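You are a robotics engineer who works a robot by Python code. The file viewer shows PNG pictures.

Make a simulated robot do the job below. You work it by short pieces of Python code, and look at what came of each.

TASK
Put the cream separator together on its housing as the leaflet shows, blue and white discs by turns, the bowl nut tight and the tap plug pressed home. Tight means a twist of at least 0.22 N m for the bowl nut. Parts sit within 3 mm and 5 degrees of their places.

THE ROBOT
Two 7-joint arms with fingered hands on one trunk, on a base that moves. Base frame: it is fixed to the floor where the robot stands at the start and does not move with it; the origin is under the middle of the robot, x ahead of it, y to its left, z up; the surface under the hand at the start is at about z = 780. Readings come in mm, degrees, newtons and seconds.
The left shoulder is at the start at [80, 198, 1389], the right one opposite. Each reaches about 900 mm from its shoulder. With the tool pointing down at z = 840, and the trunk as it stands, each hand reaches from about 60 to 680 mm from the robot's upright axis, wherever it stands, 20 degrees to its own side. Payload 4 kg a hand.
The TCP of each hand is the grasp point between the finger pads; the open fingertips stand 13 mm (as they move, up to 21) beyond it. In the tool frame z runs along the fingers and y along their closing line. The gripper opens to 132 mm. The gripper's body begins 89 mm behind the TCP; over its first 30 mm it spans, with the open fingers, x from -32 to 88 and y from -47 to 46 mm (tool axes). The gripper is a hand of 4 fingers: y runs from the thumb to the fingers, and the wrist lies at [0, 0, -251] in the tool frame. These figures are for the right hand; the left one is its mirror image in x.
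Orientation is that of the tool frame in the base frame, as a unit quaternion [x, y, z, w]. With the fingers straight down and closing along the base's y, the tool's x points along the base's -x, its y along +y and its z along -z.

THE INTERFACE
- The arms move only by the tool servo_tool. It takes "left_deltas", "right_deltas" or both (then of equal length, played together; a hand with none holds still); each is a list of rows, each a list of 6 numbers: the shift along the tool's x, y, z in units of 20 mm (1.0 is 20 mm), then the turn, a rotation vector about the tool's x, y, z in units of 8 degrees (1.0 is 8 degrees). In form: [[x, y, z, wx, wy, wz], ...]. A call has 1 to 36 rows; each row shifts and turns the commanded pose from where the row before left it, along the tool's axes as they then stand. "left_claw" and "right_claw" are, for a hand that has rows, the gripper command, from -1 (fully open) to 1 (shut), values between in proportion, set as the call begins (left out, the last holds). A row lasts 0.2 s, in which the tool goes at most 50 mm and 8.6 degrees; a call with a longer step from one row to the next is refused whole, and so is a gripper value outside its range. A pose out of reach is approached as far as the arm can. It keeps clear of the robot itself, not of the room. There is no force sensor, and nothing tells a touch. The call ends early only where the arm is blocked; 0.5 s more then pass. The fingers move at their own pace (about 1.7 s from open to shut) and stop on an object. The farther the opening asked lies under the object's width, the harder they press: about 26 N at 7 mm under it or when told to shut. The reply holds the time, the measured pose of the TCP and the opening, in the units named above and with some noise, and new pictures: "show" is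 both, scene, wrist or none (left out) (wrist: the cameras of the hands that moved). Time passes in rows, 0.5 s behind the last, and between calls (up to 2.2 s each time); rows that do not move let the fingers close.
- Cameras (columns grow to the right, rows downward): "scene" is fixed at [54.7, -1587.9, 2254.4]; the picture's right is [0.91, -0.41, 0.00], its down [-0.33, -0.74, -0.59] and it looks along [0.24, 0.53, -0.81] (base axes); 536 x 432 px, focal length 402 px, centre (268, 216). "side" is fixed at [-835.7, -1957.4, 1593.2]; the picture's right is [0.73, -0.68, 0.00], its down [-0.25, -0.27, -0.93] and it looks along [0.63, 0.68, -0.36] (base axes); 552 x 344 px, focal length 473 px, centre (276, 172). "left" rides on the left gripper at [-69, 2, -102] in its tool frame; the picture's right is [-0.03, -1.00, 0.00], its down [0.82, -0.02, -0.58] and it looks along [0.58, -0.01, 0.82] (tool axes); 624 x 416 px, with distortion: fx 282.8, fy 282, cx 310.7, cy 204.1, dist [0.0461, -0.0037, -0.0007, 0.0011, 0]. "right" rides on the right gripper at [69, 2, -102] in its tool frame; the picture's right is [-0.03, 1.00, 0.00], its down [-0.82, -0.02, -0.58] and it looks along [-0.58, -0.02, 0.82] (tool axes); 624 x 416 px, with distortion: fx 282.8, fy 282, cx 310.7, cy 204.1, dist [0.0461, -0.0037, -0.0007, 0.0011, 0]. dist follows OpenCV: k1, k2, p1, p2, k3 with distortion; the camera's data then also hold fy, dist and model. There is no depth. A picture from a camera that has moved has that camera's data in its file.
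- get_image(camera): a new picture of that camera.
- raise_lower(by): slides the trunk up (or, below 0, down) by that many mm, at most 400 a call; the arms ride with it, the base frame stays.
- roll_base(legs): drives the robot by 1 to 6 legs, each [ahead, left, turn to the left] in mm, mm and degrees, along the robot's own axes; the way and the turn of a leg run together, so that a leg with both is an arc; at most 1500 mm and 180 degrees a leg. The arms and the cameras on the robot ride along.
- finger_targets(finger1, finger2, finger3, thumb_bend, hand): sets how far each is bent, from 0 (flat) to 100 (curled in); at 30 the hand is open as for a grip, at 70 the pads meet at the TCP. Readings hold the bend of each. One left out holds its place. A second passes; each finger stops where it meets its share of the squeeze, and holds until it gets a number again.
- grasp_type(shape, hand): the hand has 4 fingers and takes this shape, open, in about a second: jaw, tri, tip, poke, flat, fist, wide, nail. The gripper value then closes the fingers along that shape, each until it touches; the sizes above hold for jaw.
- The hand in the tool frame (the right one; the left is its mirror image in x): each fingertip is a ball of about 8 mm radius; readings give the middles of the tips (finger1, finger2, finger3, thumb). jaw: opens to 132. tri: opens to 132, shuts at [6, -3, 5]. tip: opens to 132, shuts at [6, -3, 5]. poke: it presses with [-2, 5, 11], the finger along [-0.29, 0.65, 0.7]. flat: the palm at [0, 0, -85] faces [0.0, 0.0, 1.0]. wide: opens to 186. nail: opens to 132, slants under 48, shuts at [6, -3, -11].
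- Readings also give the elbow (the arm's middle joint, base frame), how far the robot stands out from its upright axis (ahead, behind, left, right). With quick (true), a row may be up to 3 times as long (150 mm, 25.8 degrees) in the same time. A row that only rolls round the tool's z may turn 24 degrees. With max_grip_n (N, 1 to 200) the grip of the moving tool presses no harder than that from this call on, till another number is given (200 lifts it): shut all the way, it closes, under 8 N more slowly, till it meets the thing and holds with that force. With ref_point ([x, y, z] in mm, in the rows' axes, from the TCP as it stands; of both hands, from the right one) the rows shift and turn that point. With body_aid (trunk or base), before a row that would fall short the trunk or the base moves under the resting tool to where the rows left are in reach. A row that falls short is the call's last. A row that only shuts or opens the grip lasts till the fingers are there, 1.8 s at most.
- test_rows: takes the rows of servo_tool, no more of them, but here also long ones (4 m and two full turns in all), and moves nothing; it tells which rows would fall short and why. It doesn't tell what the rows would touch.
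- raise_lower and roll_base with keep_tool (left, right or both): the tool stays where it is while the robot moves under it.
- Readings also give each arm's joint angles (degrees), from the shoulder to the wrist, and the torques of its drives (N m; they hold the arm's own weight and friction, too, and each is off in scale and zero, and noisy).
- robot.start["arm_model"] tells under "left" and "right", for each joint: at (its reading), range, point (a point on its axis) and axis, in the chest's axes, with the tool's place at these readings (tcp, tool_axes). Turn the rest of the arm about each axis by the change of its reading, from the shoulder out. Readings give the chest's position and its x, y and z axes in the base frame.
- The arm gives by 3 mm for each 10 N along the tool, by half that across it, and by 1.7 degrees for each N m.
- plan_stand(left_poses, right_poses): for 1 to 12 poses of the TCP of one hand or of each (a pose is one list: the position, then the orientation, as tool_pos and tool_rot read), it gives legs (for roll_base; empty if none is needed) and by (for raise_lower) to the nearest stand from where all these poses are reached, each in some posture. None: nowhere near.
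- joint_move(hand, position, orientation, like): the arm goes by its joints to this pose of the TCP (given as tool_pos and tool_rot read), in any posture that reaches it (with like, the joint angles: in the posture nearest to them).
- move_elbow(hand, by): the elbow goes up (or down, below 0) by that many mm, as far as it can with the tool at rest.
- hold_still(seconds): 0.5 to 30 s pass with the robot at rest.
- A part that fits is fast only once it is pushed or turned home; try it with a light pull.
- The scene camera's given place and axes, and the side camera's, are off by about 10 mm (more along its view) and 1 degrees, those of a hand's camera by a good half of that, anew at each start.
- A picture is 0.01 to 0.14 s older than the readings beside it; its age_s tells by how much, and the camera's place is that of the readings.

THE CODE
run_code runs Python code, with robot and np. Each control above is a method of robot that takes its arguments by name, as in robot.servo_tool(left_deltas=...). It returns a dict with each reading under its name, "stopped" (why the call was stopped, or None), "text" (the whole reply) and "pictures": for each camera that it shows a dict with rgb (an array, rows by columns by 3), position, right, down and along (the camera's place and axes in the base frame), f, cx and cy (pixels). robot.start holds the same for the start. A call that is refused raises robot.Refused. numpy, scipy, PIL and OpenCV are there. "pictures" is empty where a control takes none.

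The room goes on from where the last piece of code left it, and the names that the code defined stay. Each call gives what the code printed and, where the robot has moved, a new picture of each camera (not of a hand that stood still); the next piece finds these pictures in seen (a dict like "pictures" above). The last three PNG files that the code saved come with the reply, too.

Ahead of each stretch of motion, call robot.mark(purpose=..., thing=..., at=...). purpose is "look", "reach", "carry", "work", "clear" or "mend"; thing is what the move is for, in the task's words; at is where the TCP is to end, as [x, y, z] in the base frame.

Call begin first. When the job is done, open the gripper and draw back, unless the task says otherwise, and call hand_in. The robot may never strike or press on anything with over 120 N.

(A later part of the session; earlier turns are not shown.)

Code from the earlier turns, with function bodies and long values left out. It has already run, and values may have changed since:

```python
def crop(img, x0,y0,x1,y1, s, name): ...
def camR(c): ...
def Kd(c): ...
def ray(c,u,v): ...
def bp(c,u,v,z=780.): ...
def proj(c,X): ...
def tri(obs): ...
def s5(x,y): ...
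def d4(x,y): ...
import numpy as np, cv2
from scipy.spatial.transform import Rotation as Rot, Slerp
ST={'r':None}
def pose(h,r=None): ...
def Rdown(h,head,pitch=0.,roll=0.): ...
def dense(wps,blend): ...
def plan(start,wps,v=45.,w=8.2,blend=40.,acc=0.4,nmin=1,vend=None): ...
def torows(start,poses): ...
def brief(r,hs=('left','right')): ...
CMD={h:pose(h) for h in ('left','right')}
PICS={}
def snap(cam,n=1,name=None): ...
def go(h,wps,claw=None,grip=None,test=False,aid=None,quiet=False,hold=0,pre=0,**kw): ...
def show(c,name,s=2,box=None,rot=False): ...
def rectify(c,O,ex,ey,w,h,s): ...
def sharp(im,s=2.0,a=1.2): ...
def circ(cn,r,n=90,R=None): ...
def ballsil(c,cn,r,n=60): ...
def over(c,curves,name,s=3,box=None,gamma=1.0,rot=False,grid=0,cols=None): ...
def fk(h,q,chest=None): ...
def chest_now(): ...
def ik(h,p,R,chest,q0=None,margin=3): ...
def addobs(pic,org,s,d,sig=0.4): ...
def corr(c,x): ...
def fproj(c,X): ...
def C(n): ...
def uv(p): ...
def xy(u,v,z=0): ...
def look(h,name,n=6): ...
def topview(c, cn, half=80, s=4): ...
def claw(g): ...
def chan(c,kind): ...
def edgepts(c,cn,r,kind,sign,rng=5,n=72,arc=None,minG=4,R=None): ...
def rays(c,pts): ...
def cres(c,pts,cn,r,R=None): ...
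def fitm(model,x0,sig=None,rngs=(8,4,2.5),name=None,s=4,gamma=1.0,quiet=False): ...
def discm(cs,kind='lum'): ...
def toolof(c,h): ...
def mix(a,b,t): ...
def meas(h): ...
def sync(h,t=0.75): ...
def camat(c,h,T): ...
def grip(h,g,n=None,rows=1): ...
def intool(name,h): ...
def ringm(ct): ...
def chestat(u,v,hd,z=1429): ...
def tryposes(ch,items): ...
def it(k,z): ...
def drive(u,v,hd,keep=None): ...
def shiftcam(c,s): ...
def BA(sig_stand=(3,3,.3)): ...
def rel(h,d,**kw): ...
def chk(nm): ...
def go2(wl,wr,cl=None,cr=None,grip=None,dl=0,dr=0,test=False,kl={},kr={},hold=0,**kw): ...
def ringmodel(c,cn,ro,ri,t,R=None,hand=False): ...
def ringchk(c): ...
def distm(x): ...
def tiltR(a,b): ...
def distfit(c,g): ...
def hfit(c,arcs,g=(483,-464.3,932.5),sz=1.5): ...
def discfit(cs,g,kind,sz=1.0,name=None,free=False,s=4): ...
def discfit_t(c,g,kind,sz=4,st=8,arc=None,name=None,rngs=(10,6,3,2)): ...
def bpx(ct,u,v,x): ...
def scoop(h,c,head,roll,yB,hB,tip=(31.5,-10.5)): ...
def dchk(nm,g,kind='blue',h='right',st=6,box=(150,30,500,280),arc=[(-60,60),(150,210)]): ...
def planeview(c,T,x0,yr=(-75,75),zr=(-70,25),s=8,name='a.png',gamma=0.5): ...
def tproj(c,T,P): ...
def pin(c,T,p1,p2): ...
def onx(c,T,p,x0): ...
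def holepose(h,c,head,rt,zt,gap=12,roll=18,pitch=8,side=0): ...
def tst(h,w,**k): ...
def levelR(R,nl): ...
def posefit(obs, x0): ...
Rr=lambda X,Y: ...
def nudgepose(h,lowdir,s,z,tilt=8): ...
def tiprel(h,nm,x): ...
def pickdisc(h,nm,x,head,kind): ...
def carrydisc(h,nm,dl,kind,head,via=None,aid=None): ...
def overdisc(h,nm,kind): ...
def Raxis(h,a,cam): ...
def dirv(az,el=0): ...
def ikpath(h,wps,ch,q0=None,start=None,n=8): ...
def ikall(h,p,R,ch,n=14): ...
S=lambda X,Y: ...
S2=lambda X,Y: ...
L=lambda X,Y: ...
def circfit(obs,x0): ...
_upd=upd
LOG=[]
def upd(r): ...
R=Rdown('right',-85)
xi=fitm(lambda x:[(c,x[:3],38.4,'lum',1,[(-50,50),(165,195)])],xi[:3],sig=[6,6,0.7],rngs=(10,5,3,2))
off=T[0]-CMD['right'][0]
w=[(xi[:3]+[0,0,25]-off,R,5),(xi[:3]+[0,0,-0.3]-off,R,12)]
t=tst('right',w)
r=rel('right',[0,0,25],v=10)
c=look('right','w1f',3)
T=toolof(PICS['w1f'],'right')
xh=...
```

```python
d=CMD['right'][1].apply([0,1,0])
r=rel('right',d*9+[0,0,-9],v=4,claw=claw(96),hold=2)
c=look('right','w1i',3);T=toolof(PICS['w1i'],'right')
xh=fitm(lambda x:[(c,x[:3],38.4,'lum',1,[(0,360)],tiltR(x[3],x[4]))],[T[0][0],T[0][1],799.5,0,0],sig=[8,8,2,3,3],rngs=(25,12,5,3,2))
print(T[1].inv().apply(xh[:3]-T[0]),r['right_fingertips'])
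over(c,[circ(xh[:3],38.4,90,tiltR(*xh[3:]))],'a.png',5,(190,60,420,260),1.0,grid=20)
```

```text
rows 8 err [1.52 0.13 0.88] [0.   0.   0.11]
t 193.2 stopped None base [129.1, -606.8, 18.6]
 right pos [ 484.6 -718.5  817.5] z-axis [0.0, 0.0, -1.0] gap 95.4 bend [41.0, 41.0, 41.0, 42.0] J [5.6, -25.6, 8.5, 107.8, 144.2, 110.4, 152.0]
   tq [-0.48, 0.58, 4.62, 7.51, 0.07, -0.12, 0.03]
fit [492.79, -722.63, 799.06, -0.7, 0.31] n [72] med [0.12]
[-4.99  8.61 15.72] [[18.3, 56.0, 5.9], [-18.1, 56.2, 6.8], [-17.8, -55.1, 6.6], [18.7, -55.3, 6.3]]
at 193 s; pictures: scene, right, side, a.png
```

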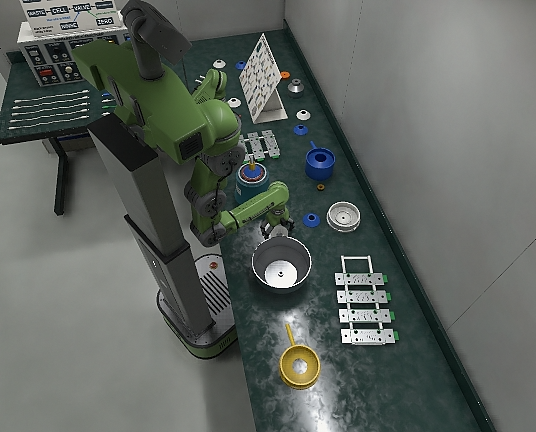

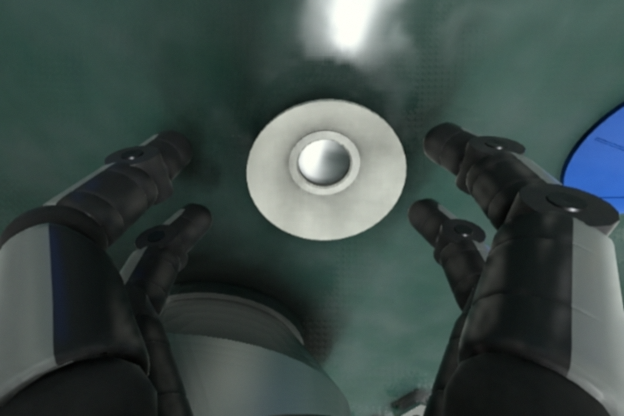

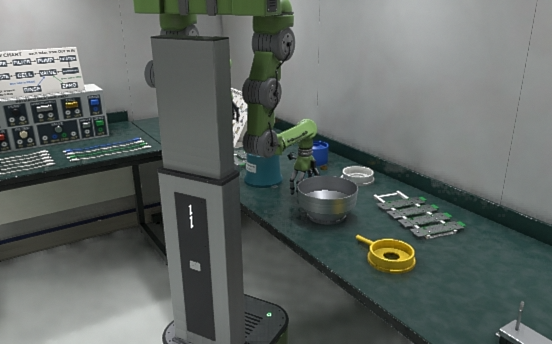

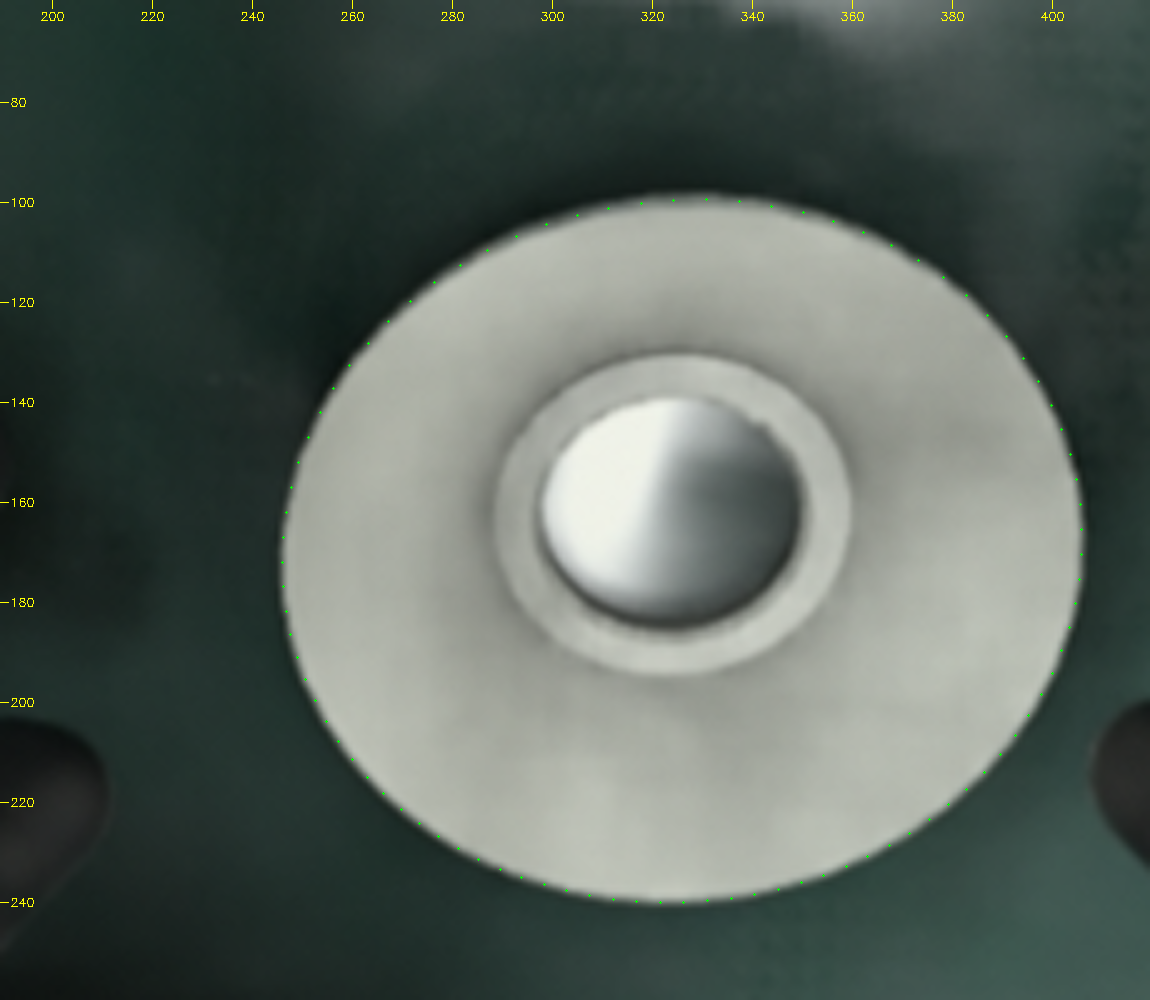

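```python
off=T[0]-CMD['right'][0];print(off)
R=CMD['right'][1];tg=xh[:3]+[0,0,4.2]
r=go('right',[(tg+[0,0,6]-off,R,6),(tg-off,R,4)],claw=claw(80),blend=3,pre=0)
c=look('right','w1j',3);T=toolof(PICS['w1j'],'right')
def rimfit(c,T,g,kind='lum',arcs=[(-40,40),(160,200)],n=None,rngs=(8,5,3,2),sig=[5,5,4,4,4]):
    x=fitm(lambda x:[(c,x[:3],38.4,kind,1,arcs,tiltR(x[3],x[4]))],list(g)+[0,0],sig=sig,rngs=rngs)
    print('in tool',T[1].inv().apply(x[:3]-T[0]),'tilt',x[3:])
    return x
xh=rimfit(c,T,xh[:3],arcs=[(-50,50),(150,210)]);print(r['right_fingertips'])
over(c,[circ(xh[:3],38.4,90,tiltR(*xh[3:]))]+[ballsil(c,T[0]+T[1].apply(t),8) for t in r['right_fingertips']],'a.png',3,(120,40,520,320),0.7,grid=20)
```

```text
[ 0.72  0.21 -1.82]
rows 4 err [ 0.43  0.64 -0.08] [0.   0.   0.11]
t 194.6 stopped None base [129.1, -606.8, 18.6]
 right pos [ 492.5 -722.2  805. ] z-axis [0.0, 0.0, -1.0] gap 79.4 bend [46.0, 46.0, 46.0, 46.0] J [7.1, -23.6, 7.6, 105.0, 145.3, 108.1, 151.7]
   tq [-0.18, 1.2, 4.62, 7.27, 0.01, -0.07, -0.05]
fit [492.81, -722.76, 798.15, -1.51, 0.15] n [32] med [0.1]
in tool [-0.47  0.29  4.91] tilt [-1.51  0.15]
[[18.3, 47.2, 6.3], [-17.9, 46.6, 6.4], [-17.9, -46.8, 5.9], [19.0, -48.0, 5.4]]
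at 195 s; pictures: scene, right, side, a.png
```

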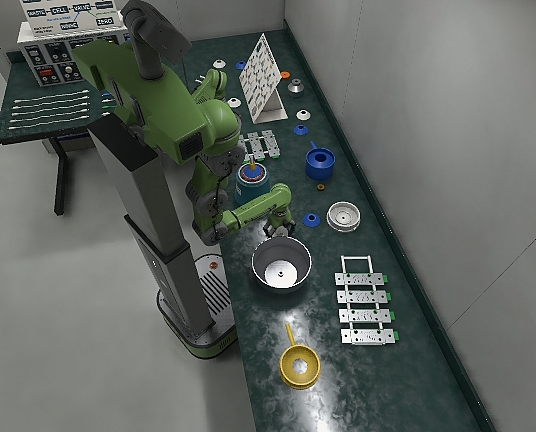

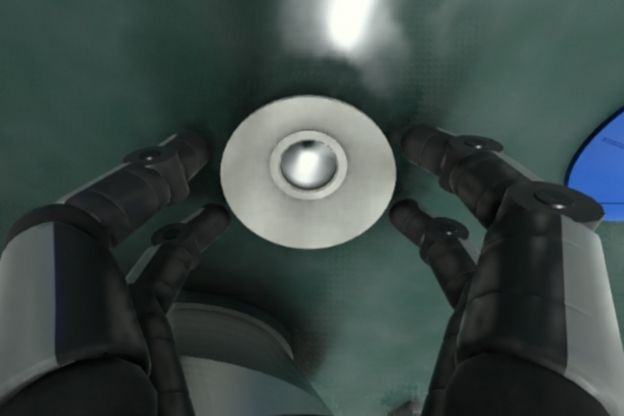

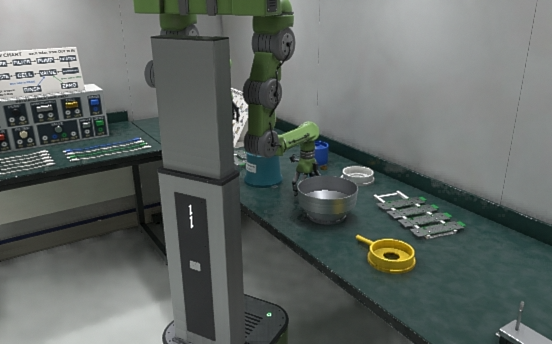

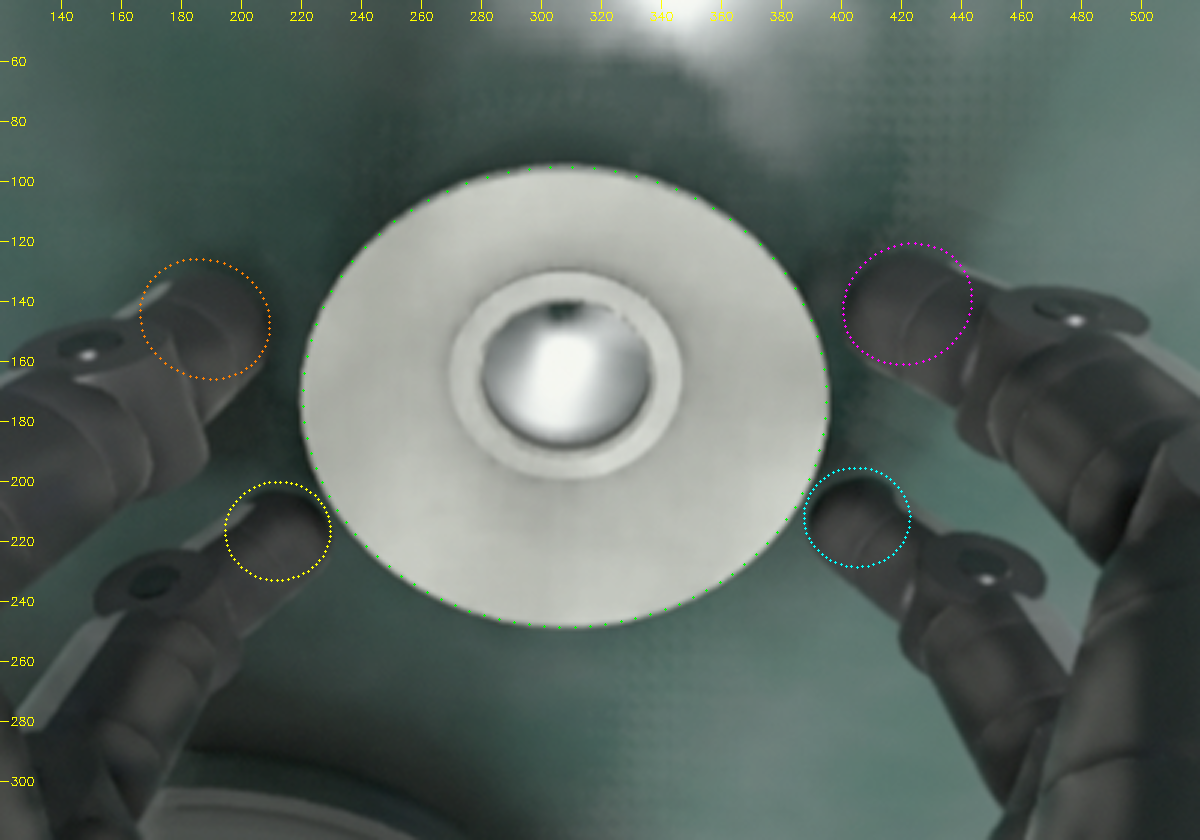

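```python
r=grip('right',61,8,5)
c=look('right','w1k',3);T=toolof(PICS['w1k'],'right')
xh=rimfit(c,T,xh[:3])
over(c,[circ(xh[:3],38.4,90,tiltR(*xh[3:]))]+[ballsil(c,T[0]+T[1].apply(t),8) for t in r['right_fingertips']],'a.png',3,(120,40,520,320),0.7,grid=20)
```

```text
t 196.6 stopped None base [129.1, -606.8, 18.6]
 right pos [ 492.4 -722.2  805. ] z-axis [0.0, 0.0, -1.0] gap 62.5 bend [51.0, 51.0, 52.0, 50.0] J [7.1, -23.6, 7.6, 105.0, 145.4, 108.1, 151.7]
   tq [-0.28, 1.24, 4.6, 6.78, 0.03, -0.04, -0.04]
   tips [[18.0, 38.3, 5.4], [-18.2, 39.5, 5.2], [-18.8, -39.1, 5.6], [19.0, -40.4, 4.5]]
fit [492.65, -722.69, 798.55, -1.63, 0.12] n [24] med [0.1]
in tool [-0.4   0.12  4.61] tilt [-1.63  0.12]
at 197 s; pictures: scene, right, side, a.png
```

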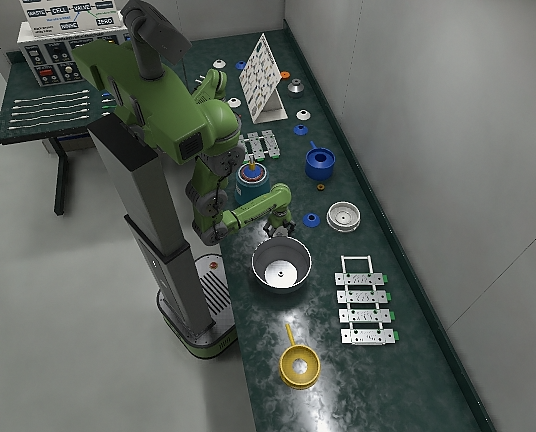

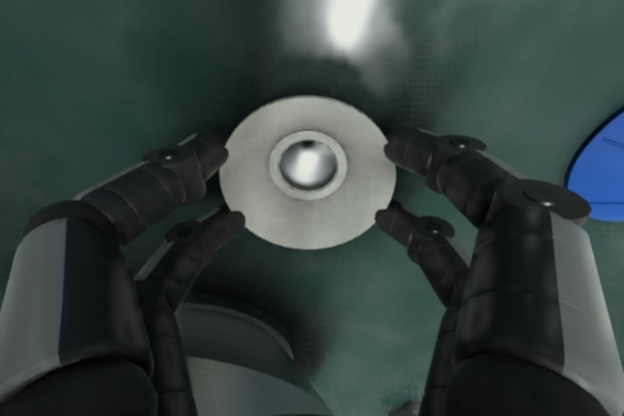

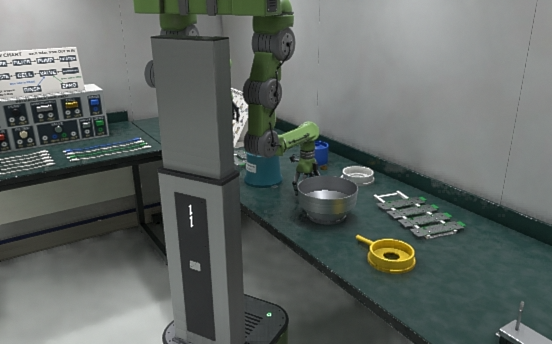

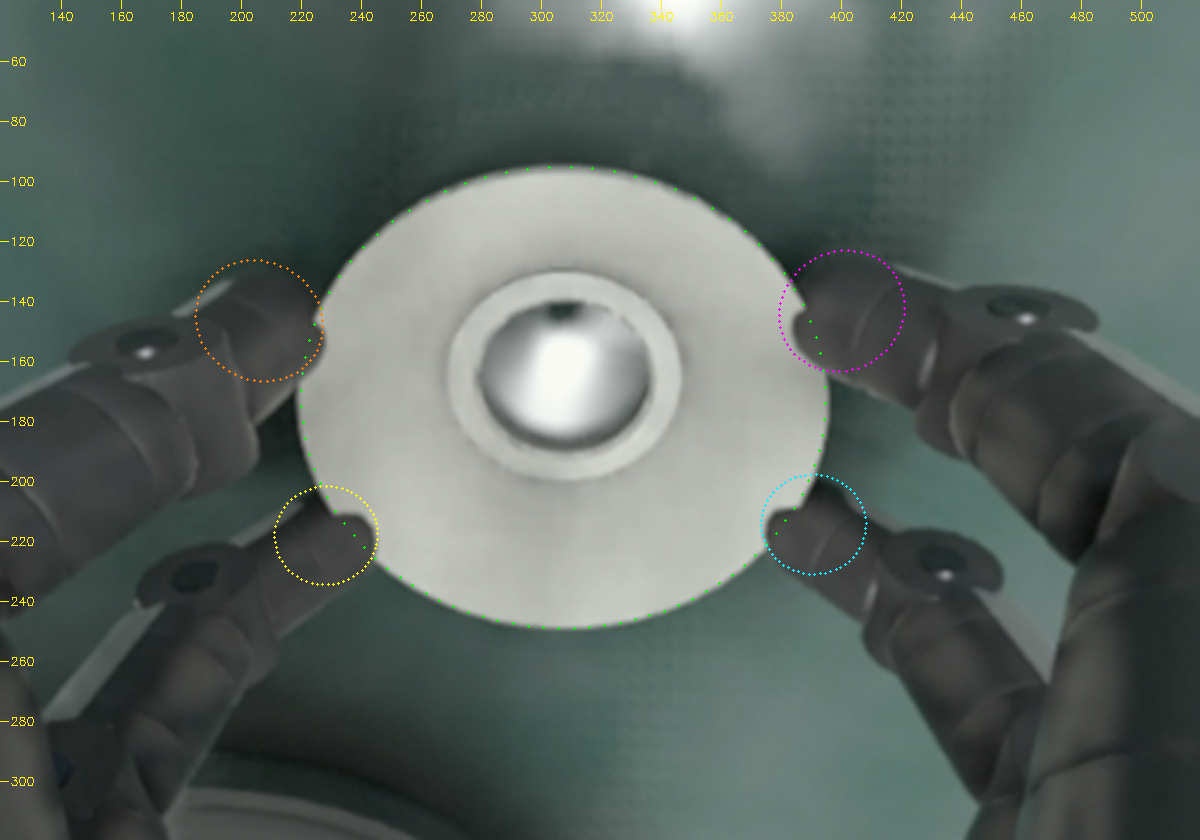

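```python
r=rel('right',[0,0,25],v=8)
c=look('right','w1l',3);T=toolof(PICS['w1l'],'right')
xh=rimfit(c,T,T[0]+T[1].apply([0,0,4.6]));print(r['right_fingertips'])
over(c,[circ(xh[:3],38.4,90,tiltR(*xh[3:]))]+[ballsil(c,T[0]+T[1].apply(t),8) for t in r['right_fingertips']],'a.png',3,(120,40,520,320),0.7,grid=20)
```

```text
rows 6 err [ 0.93 -0.46  1.22] [0.   0.   0.11]
t 198.1 stopped None base [129.1, -606.8, 18.6]
 right pos [ 493.  -723.3  831.3] z-axis [0.0, 0.0, -1.0] gap 62.5 bend [51.0, 51.0, 52.0, 50.0] J [7.3, -25.5, 10.2, 108.6, 142.2, 114.2, 148.4]
   tq [-0.58, 1.72, 4.35, 7.26, 0.06, -0.05, -0.09]
fit [493.37, -722.46, 823.99, -2.0, 0.04] n [24] med [0.09]
in tool [-0.46  0.06  4.92] tilt [-2.    0.04]
[[18.0, 38.3, 5.4], [-18.2, 39.5, 5.2], [-18.8, -39.1, 5.6], [19.0, -40.4, 4.5]]
at 198 s; pictures: scene, right, side, a.png
```

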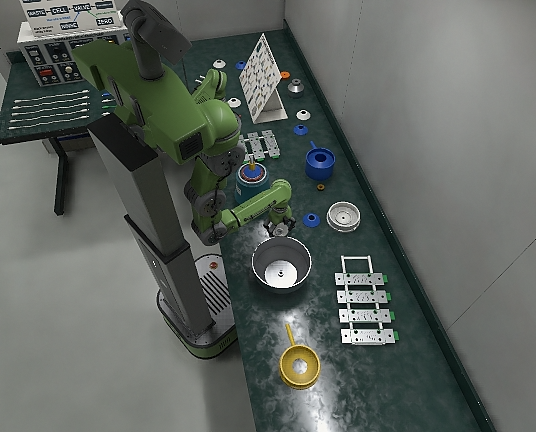

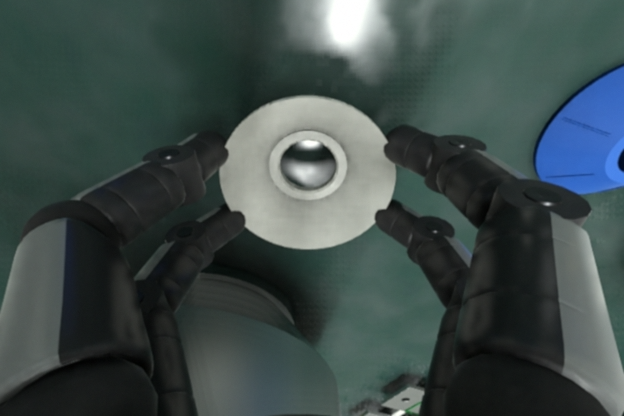

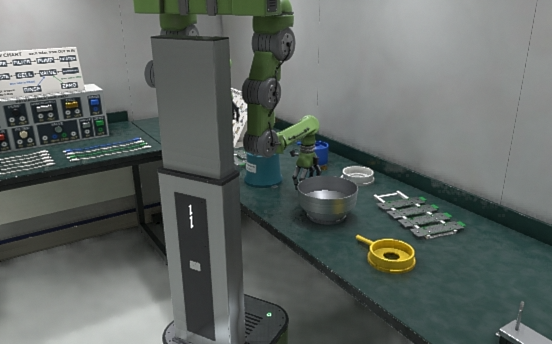

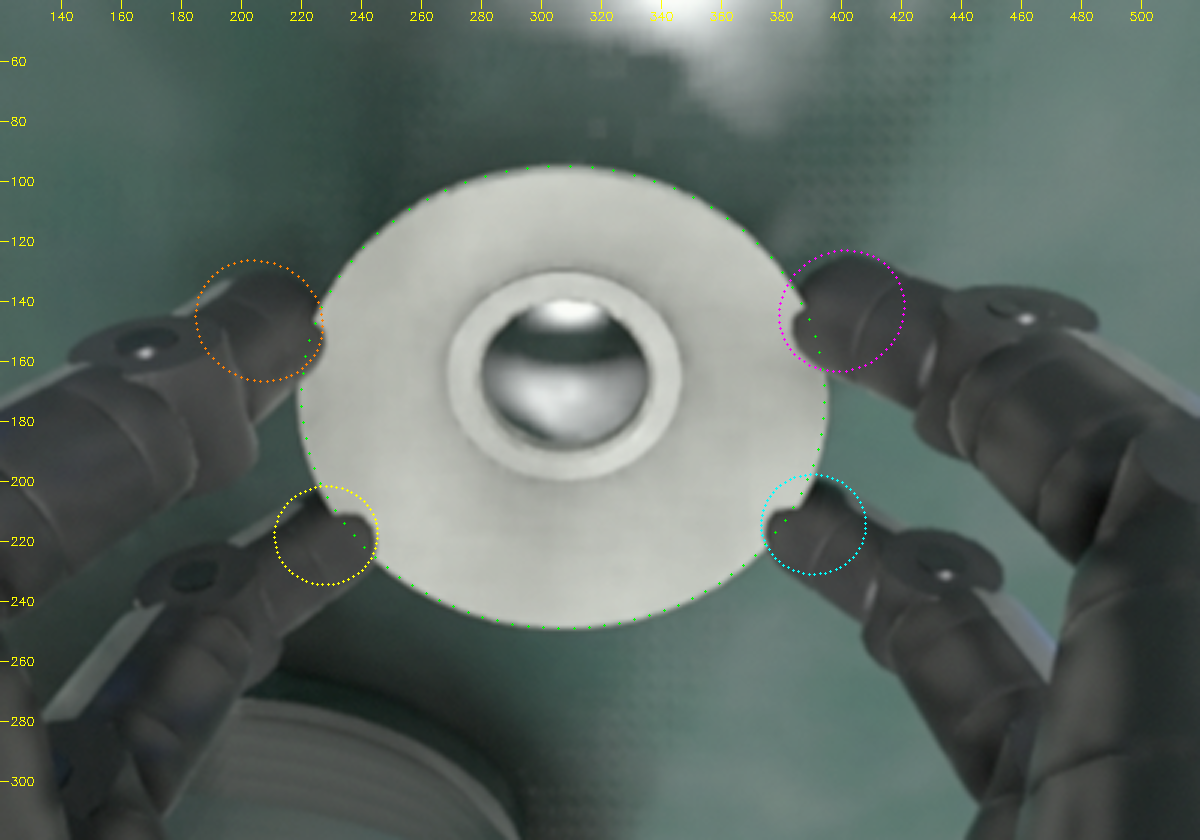

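```python
def chnow():
    r=ST['r'];return (np.array(r['chest position']),r['robot x, y, heading'][2])
ch=chnow();P=np.array([590,-452,1090.]);a=dirv(108.6)
RH=Raxis('right',a,[0,0,1]);LH=Raxis('left',-a,dirv(198.6))
qh,e,_=ik('right',P,RH,ch,[9,-15,30,80,134,-122,50]);print(qh.round(),e)
ql,e,_=ik('left',P+a*70,LH,ch,[9,-20,40,80,135,-121,-28]);print(ql.round(),e)
q0=np.array(ST['r']['right_joint angles'])
for t in np.linspace(0,1,11):
    q=q0+(qh-q0)*t;pts,Rm=fk('right',q,ch);print(round(t,1),q.round(),pts[-1].round(),Rm[:,2].round(2),Rm[:,0].round(2))
q0=np.array(ST['r']['left_joint angles'])
for t in np.linspace(0,1,11):
    q=q0+(ql-q0)*t;pts,Rm=fk('left',q,ch);print(round(t,1),q.round(),pts[-1].round(),Rm[:,2].round(2),(-Rm[:,0]).round(2))
```

```text
[   8.   -1.   26.   66.  131. -121.   43.] 0.00034409390504847926
[  17.    1.   28.   60.  141. -136.  -39.] 0.0013502098459190987
0.0 [  7. -26.  10. 109. 142. 114. 148.] [ 492. -724.  831.] [ 0. -0. -1.] [-0.09  1.   -0.  ]
0.1 [  7. -23.  12. 104. 141.  91. 138.] [ 592. -755.  844.] [ 0.33 -0.14 -0.93] [-0.42  0.87 -0.28]
0.2 [  7. -21.  13. 100. 140.  67. 127.] [ 686. -764.  886.] [ 0.63 -0.19 -0.75] [-0.56  0.56 -0.61]
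0.3 [  7. -18.  15.  96. 139.  44. 117.] [ 762. -748.  950.] [ 0.86 -0.14 -0.49] [-0.48  0.14 -0.87]
0.4 [  7. -16.  16.  92. 138.  20. 106.] [ 811. -707. 1023.] [ 0.98  0.01 -0.2 ] [-0.19 -0.29 -0.94]
0.5 [  7. -13.  18.  87. 137.  -3.  95.] [ 827. -649. 1092.] [0.97 0.23 0.08] [ 0.2  -0.6  -0.77]
0.6 [  7. -11.  20.  83. 136. -27.  85.] [ 811. -584. 1144.] [0.83 0.47 0.28] [ 0.55 -0.74 -0.39]
0.7 [  8.  -8.  21.  79. 135. -50.  74.] [ 768. -521. 1172.] [0.59 0.71 0.38] [ 0.74 -0.67  0.1 ]
0.8 [  8.  -6.  23.  75. 134. -74.  64.] [ 708. -473. 1171.] [0.29 0.89 0.36] [ 0.69 -0.45  0.57]
0.9 [  8.  -3.  24.  70. 133. -97.  53.] [ 644. -449. 1141.] [-0.04  0.97  0.23] [ 0.42 -0.19  0.89]
1.0 [   8.   -1.   26.   66.  131. -121.   43.] [ 590. -452. 1090.] [-0.32  0.95 -0.  ] [ 0. -0.  1.]
0.0 [  6. -48.  87.  72. 121. 146. -88.] [ 423. -262. 1034.] [ 0.  0. -1.] [0.08 1.   0.  ]
0.1 [  8. -43.  81.  71. 123. 118. -83.] [ 449. -162. 1028.] [ 0.08  0.36 -0.93] [0.22 0.9  0.37]
0.2 [  9. -38.  76.  70. 125.  90. -78.] [ 496.  -83. 1053.] [ 0.24  0.64 -0.73] [0.31 0.66 0.68]
0.3 [ 10. -33.  70.  69. 127.  61. -73.] [ 557.  -38. 1101.] [ 0.45  0.77 -0.46] [0.33 0.33 0.88]
0.4 [ 11. -28.  64.  67. 129.  33. -68.] [ 618.  -35. 1158.] [ 0.66  0.74 -0.15] [ 0.24 -0.03  0.97]
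0.5 [ 12. -23.  58.  66. 131.   5. -64.] [ 667.  -72. 1209.] [0.83 0.55 0.14] [ 0.07 -0.35  0.93]
0.6 [ 13. -18.  52.  65. 133. -23. -59.] [ 694. -138. 1242.] [0.91 0.23 0.35] [-0.16 -0.58  0.8 ]
0.7 [ 14. -14.  46.  64. 135. -52. -54.] [ 694. -220. 1248.] [ 0.88 -0.14  0.44] [-0.41 -0.69  0.6 ]
0.8 [ 15.  -9.  40.  63. 137. -80. -49.] [ 668. -300. 1223.] [ 0.76 -0.51  0.41] [-0.65 -0.67  0.37]
0.9 [  16.   -4.   34.   61.  139. -108.  -44.] [ 623. -359. 1168.] [ 0.56 -0.79  0.25] [-0.83 -0.53  0.16]
1.0 [  17.    1.   28.   60.  141. -136.  -39.] [ 568. -386. 1090.] [ 0.32 -0.95 -0.  ] [-0.95 -0.32  0.  ]
at 198 s; pictures: none, as the robot has not moved
```

```python
def jpath(h,qs,ch,endpose,n=30,lift=None):
    """poses along a joint path, blended so that they start at CMD and end at endpose"""
    from scipy.interpolate import PchipInterpolator
    qs=np.array(qs,float);f=PchipInterpolator(np.linspace(0,1,len(qs)),qs)
    def F(q):
        pts,Rm=fk(h,q,ch);return pts[-1],Rot.from_matrix(Rm)
    s=F(qs[0]);e=F(qs[-1]);out=[]
    d0=CMD[h][0]-s[0];r0=(CMD[h][1]*s[1].inv()).as_rotvec();d1=endpose[0]-e[0];r1=(endpose[1]*e[1].inv()).as_rotvec()
    for k in np.linspace(0,1,n+1)[1:]:
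        t=0.6*k+0.4*(3*k*k-2*k**3);p,R=F(f(t))
        out.append((p+d0*(1-t)+d1*t+(lift(t) if lift else 0),Rot.from_rotvec(r0*(1-t)+r1*t)*R))
    return out
def steps(start,pl):
    rows=np.array(torows(start,pl));return np.linalg.norm(rows[:,:3],axis=1).max()*20,np.linalg.norm(rows[:,3:],axis=1).max()*8
qr0=np.array(ST['r']['right_joint angles']);ql0=np.array(ST['r']['left_joint angles'])
pr=jpath('right',[qr0,qh],ch,(P,RH),36,lift=lambda t:np.array([0,0,70*np.sin(np.pi*t**0.5)]))
pl=jpath('left',[ql0,ql],ch,(P+a*70,LH),36)
print(steps(CMD['right'],pr),steps(CMD['left'],pl))
print(robot.test_rows(right_deltas=torows(CMD['right'],pr))['text'][:400])
print(robot.test_rows(left_deltas=torows(CMD['left'],pl))['text'][:400])
```

```text
(np.float64(33.71842617846455), np.float64(10.298153887185833)) (np.float64(27.154859346446433), np.float64(7.802512019274968))
every row is in reach
right fingertips at the last pose, as now bent (base frame): [[627.0, -435.0, 1109.0], [627.0, -435.0, 1073.0], [553.0, -460.0, 1073.0], [552.0, -460.0, 1110.0]]
every row is in reach
left fingertips at the last pose, as now bent (base frame): [[553.0, -396.0, 1155.0], [587.0, -384.0, 1155.0], [587.0, -384.0, 1031.0], [552.0, -396.0, 1031.0]]
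at 198 s; pictures: scene, side
```

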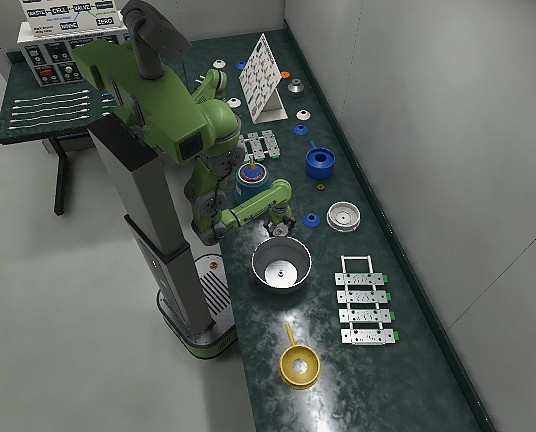

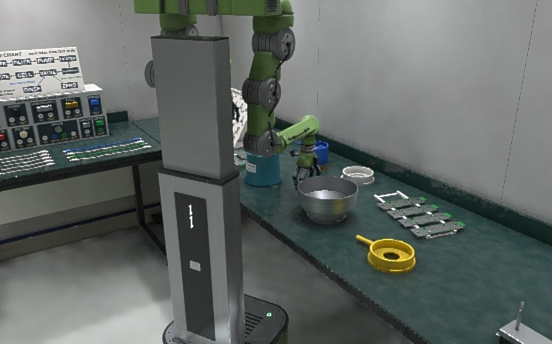

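```python
ql,e,_=ik('left',P+a*90,LH,ch,ql)
pr=jpath('right',[qr0,qh],ch,(P,RH),46,lift=lambda t:np.array([0,0,70*np.sin(np.pi*t**0.5)]))
pl=jpath('left',[ql0,ql],ch,(P+a*90,LH),36)
print(steps(CMD['right'],pr),steps(CMD['left'],pl))
def play(pl=None,pr=None,cl=None,cr=None,grip=None,test=False):
    A={}
    if pl: A['left_deltas']=torows(CMD['left'],pl)
    if pr: A['right_deltas']=torows(CMD['right'],pr)
    if test: return robot.test_rows(**A)['text']
    if cl is not None: A['left_claw']=cl
    if cr is not None: A['right_claw']=cr
    if grip: A['max_grip_n']=grip
    r=upd(robot.servo_tool(**A))
    if pl: CMD['left']=pl[-1]
    if pr: CMD['right']=pr[-1]
    brief(r);print([(pose(h)[0]-CMD[h][0]) for h in('left','right')]);return r
t=play(pl,[pr[10]]+pr[11:],test=True);print(t[:200])
if 'every row' in t:
    robot.mark(purpose='mend',thing='white disc',at=[float(v) for v in P])
    r=play(pr=pr[:10])
    c=look('right','w1m',2);T=toolof(PICS['w1m'],'right')
    over(c,[],'b.png',1)
    tips=np.array(r['right_fingertips']);print(tips)
    if abs(tips[:,1]).mean()>38.8:
        r=play(pl,pr[10:],cl=claw(88))
        c=look('right','w1n',3);cl=look('left','w1nL',3)
```

```text
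(np.float64(28.700687490894737), np.float64(8.06109586862874)) (np.float64(27.488528833967226), np.float64(7.821570713951111))
every row is in reach
left fingertips at the last pose, as now bent (base frame): [[547.0, -377.0, 1155.0], [582.0, -365.0, 1155.0], [581.0, -365.0, 1031.0], [546.0, -377.0, 1031.0]]
right fingertips 
t 201.3 stopped None base [129.1, -606.8, 18.6]
 left pos [ 424.8 -261.7 1032.5] z-axis [0.0, 0.003, -1.0] gap 107.2 bend [38.0, 37.0, 37.0, 37.0] J [6.5, -47.8, 87.4, 72.3, 121.3, 146.0, -88.1]
   tq [-0.4, 2.75, 10.69, 6.38, 0.25, 0.11, 0.04]
 right pos [ 668.1 -763.9  943.4] z-axis [0.57, -0.194, -0.799] gap 62.5 bend [51.0, 51.0, 52.0, 50.0] J [7.2, -21.4, 14.3, 112.9, 136.1, 87.6, 119.6]
   tq [-0.14, 3.68, 6.62, 7.78, -0.32, -0.57, -0.05]
[array([ 1.18,  0.92, -0.39]), array([ 0.65, -0.21,  1.66])]
[[ 18.   38.3   5.4]
 [-18.2  39.5   5.2]
 [-18.8 -39.1   5.6]
 [ 19.  -40.4   4.5]]
t 210.3 stopped None base [129.1, -606.8, 18.6]
 left pos [ 563.6 -366.9 1092.9] z-axis [0.317, -0.948, 0.001] gap 86.0 bend [44.0, 44.0, 44.0, 44.0] J [19.6, -2.4, 40.8, 47.1, 143.3, -141.3, -39.9]
   tq [-0.63, 9.19, 10.05, 5.83, 1.24, 0.82, 0.08]
 right pos [ 591.3 -452.5 1089.4] z-axis [-0.316, 0.949, 0.005] gap 62.4 bend [51.0, 51.0, 52.0, 51.0] J [7.7, -7.1, 40.8, 52.8, 131.1, -120.8, 37.9]
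   tq [-0.02, 9.51, 9.5, 7.03, 1.18, 0.48, -0.02]
[array([ 2.31, -0.2 ,  2.9 ]), array([ 1.3, -0.5, -0.6])]
at 210 s; pictures: scene, right, left, side, b.png
```

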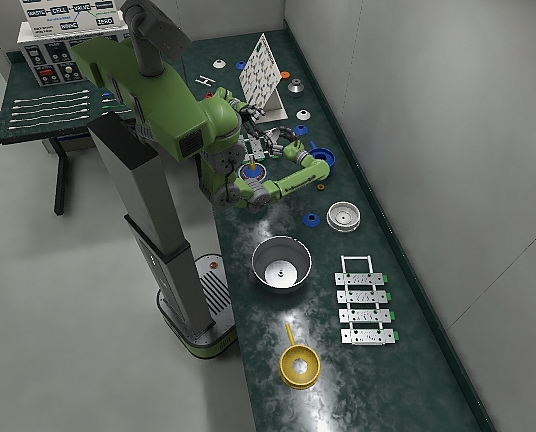

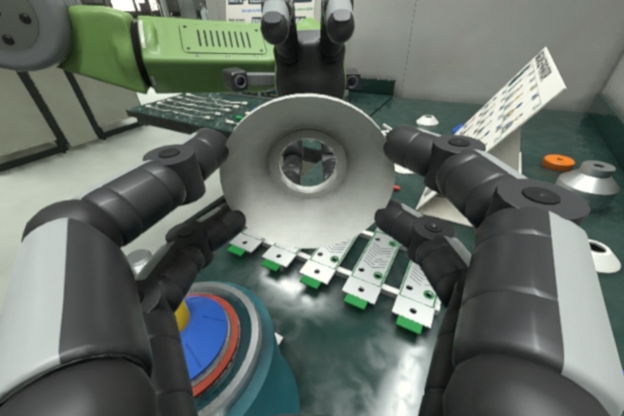

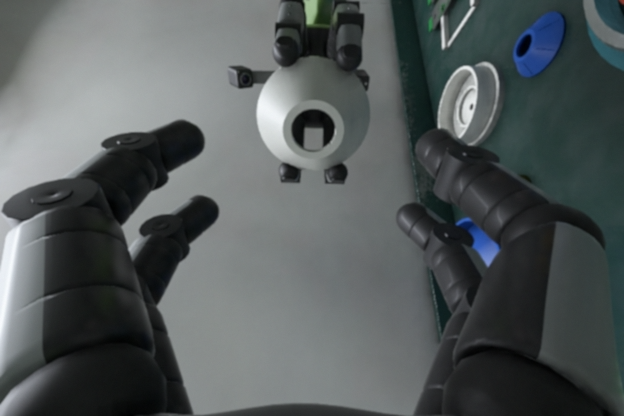

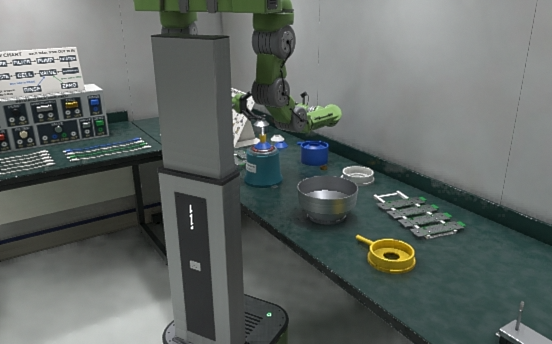

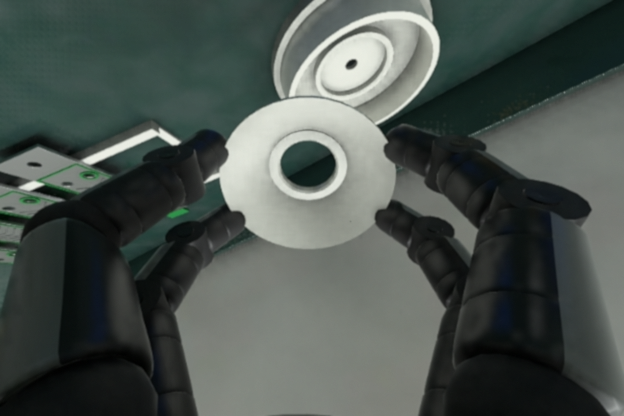

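```python
def discL(nm,g,arc=[(-45,45),(135,225)],rngs=(10,6,3,2),hole=True,box=(150,20,480,280)):
    ct=intool(nm,'left')
    def m(x):
        R=tiltR(x[3],x[4]);o=[(ct,x[:3],38.4,'lum',1,arc,R)]
        return o
    x=fitm(m,list(g)+[0,0],sig=[8,8,4,1.5,1.5],rngs=rngs)
    R=tiltR(*x[3:])
    over(ct,[circ(x[:3],38.4,90,R),circ(x[:3]+R.apply([0,0,19.3]),13.5,60,R),circ(x[:3]+R.apply([0,0,19.3]),19,60,R)],'a.png',4,box,0.7,grid=20)
    return x
Tr=toolof(PICS['w1n'],'right');Tl=toolof(PICS['w1nL'],'left')
dw=Tr[0]+Tr[1].apply([-0.5,0.1,4.9]);g=Tl[1].inv().apply(dw-Tl[0]);print(g,Tl[1].inv().apply(Tr[1].apply([0,0,1])))
xl=discL('w1nL',g*[1,-1,-1],arc=[(-90,-40),(40,140),(220,270)],box=(220,20,400,200))
```

```text
[-1.33 -5.5  83.95] [-0.    0.01 -1.  ]
fit [0.09, 1.61, -87.71, -0.01, -0.26] n [23] med [0.07]
at 210 s; pictures: a.png
```

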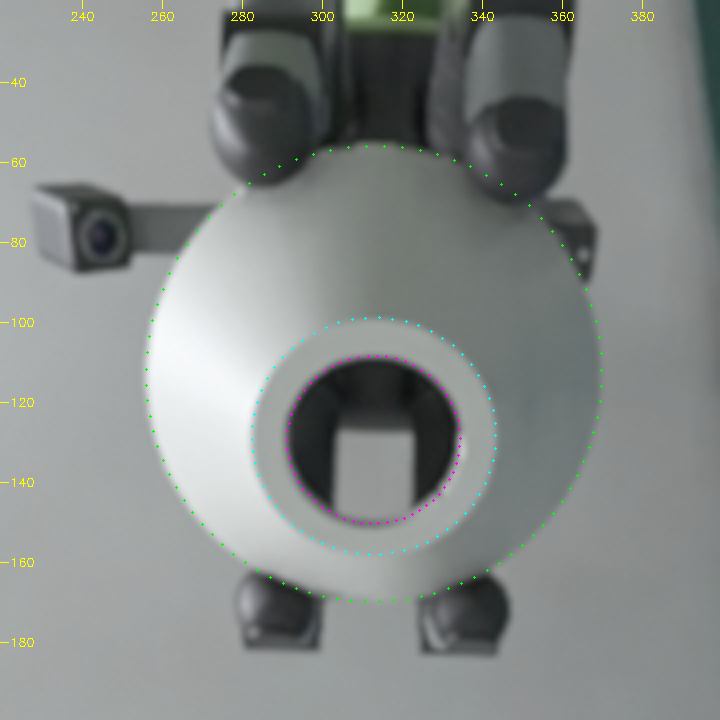

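```python
p,R=CMD['left']
d=np.array([xl[0],-xl[1],-xl[2]-18])
w=[(p+R.apply(d),R,20)];t=tst('left',w);print(t)
r=go('left',w,claw=claw(82))
cl=look('left','w1oL',3)
xl=discL('w1oL',[0,0,-18],arc=[(-90,-40),(40,140),(220,270)]);print(r['left_fingertips'])
```

```text
5 rows: every row is in reach
rows 5 err [ 2.49 -0.86  3.41] [-0.19  0.13 -0.21]
t 211.9 stopped None base [129.1, -606.8, 18.6]
 left pos [ 586.1 -433.6 1091.8] z-axis [0.316, -0.949, 0.002] gap 80.6 bend [45.0, 45.0, 46.0, 46.0] J [10.3, -5.9, 40.2, 52.6, 133.3, -125.0, -49.4]
   tq [-0.11, 8.16, 10.17, 6.34, 1.27, 0.77, 0.08]
fit [-0.71, 0.17, -17.07, -0.06, -0.09] n [19] med [0.11]
[[-18.4, 48.6, 4.8], [17.7, 48.5, 5.0], [17.9, -47.7, 5.2], [-19.3, -49.5, 5.3]]
at 212 s; pictures: scene, left, side, a.png
```

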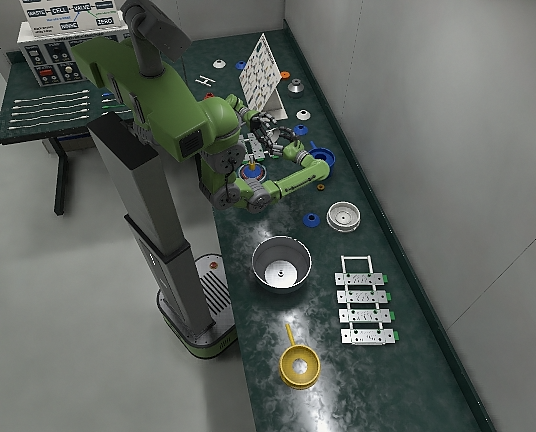

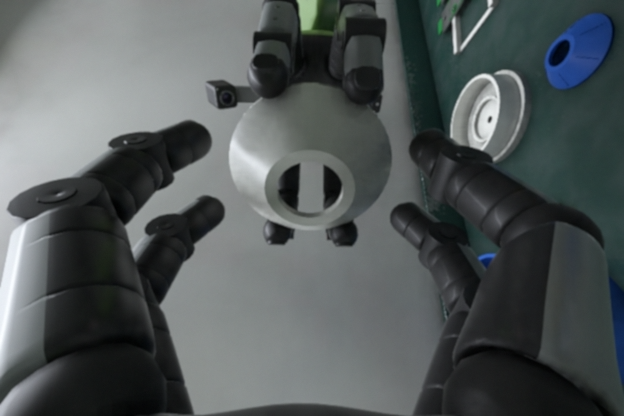

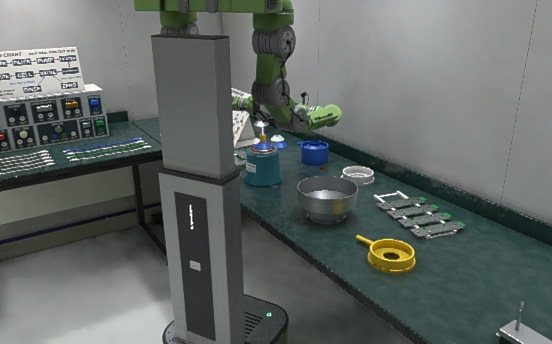

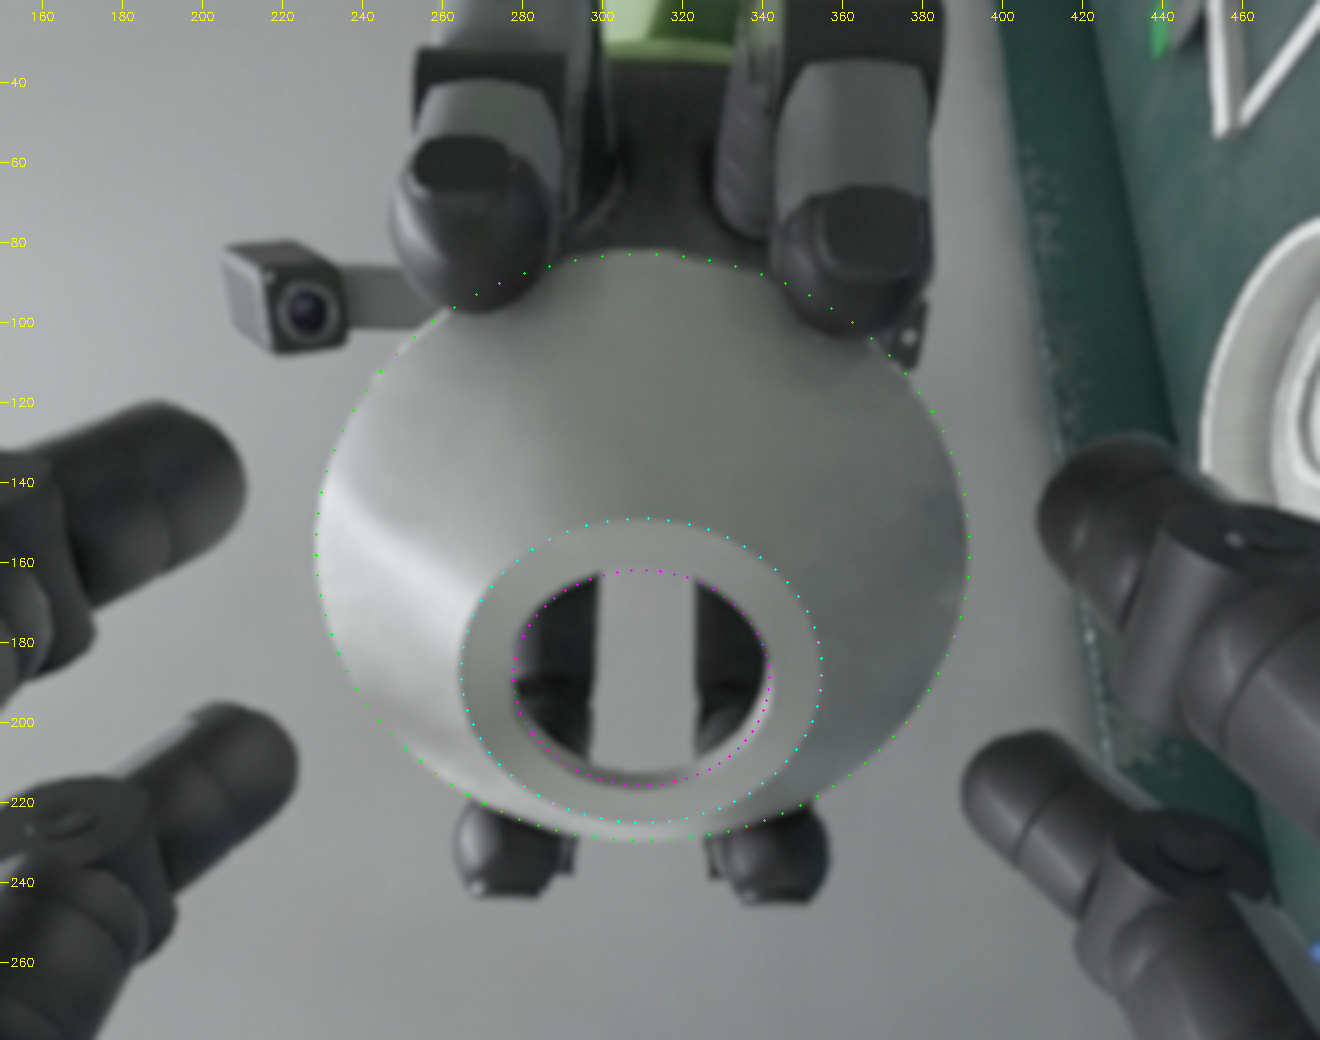

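```python
p,R=CMD['left']
w=[(p+R.apply([xl[0],-xl[1],-xl[2]-5.5]),R,5)];t=tst('left',w);print(t)
r=go('left',w)
cl=look('left','w1pL',3);c=look('right','w1p',3)
xl=discL('w1pL',[0,0,-5.5],arc=[(-90,-40),(40,140),(220,270)]);print(r['left_fingertips'])
ct=intool('w1pL','left');over(ct,[circ(xl[:3],38.4,90)]+[ballsil(ct,np.array(t)*[1,-1,-1],8) for t in r['left_fingertips']],'a.png',4,(150,40,480,290),0.7,grid=20)
crt=intool('w1p','right')
xr=fitm(lambda x:[(crt,x[:3],38.4,'lum',1,[(-15,15),(165,195),(40,55),(125,140),(-55,-40)],tiltR(x[3],x[4]))],[-0.5,0,-4.9,0,0],sig=[1,1,1,2,2],rngs=(4,3,2))
Tr=toolof(PICS['w1p'],'right');Tl=toolof(PICS['w1pL'],'left')
lt=Tr[1].inv().apply(Tl[1].apply(np.array(r['left_fingertips'])-xl[:3]*[1,-1,-1]))*[1,-1,-1]+xr[:3];print(lt)
over(crt,[circ(xr[:3],38.4,90)]+[ballsil(crt,t,8) for t in lt],'b.png',4,(150,40,480,290),0.7,grid=20)
```

```text
3 rows: every row is in reach
rows 3 err [2.87 0.53 2.98] [-0.12  0.23 -0.12]
t 212.9 stopped None base [129.1, -606.8, 18.6]
 left pos [ 589.5 -443.4 1091.2] z-axis [0.317, -0.948, 0.001] gap 80.6 bend [45.0, 45.0, 45.0, 46.0] J [8.9, -6.5, 40.1, 53.4, 132.0, -122.7, -50.7]
   tq [-0.13, 8.21, 10.21, 6.3, 1.25, 0.75, 0.08]
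fit [-4.38, 2.5, 1.58, -1.25, 2.81] n [16] med [0.08]
[[-18.4, 48.6, 4.8], [17.7, 48.5, 5.0], [17.9, -47.7, 5.2], [-19.3, -49.5, 5.3]]
fit [0.14, -0.03, -5.2, 0.6, 2.44] n [17] med [0.15]
[[ 51.24  14.14   0.81]
 [ 51.24 -21.96   1.02]
 [-44.96 -22.43   1.91]
 [-46.86  14.77   2.01]]
at 213 s; pictures: scene, left, side, a.png, b.png
```

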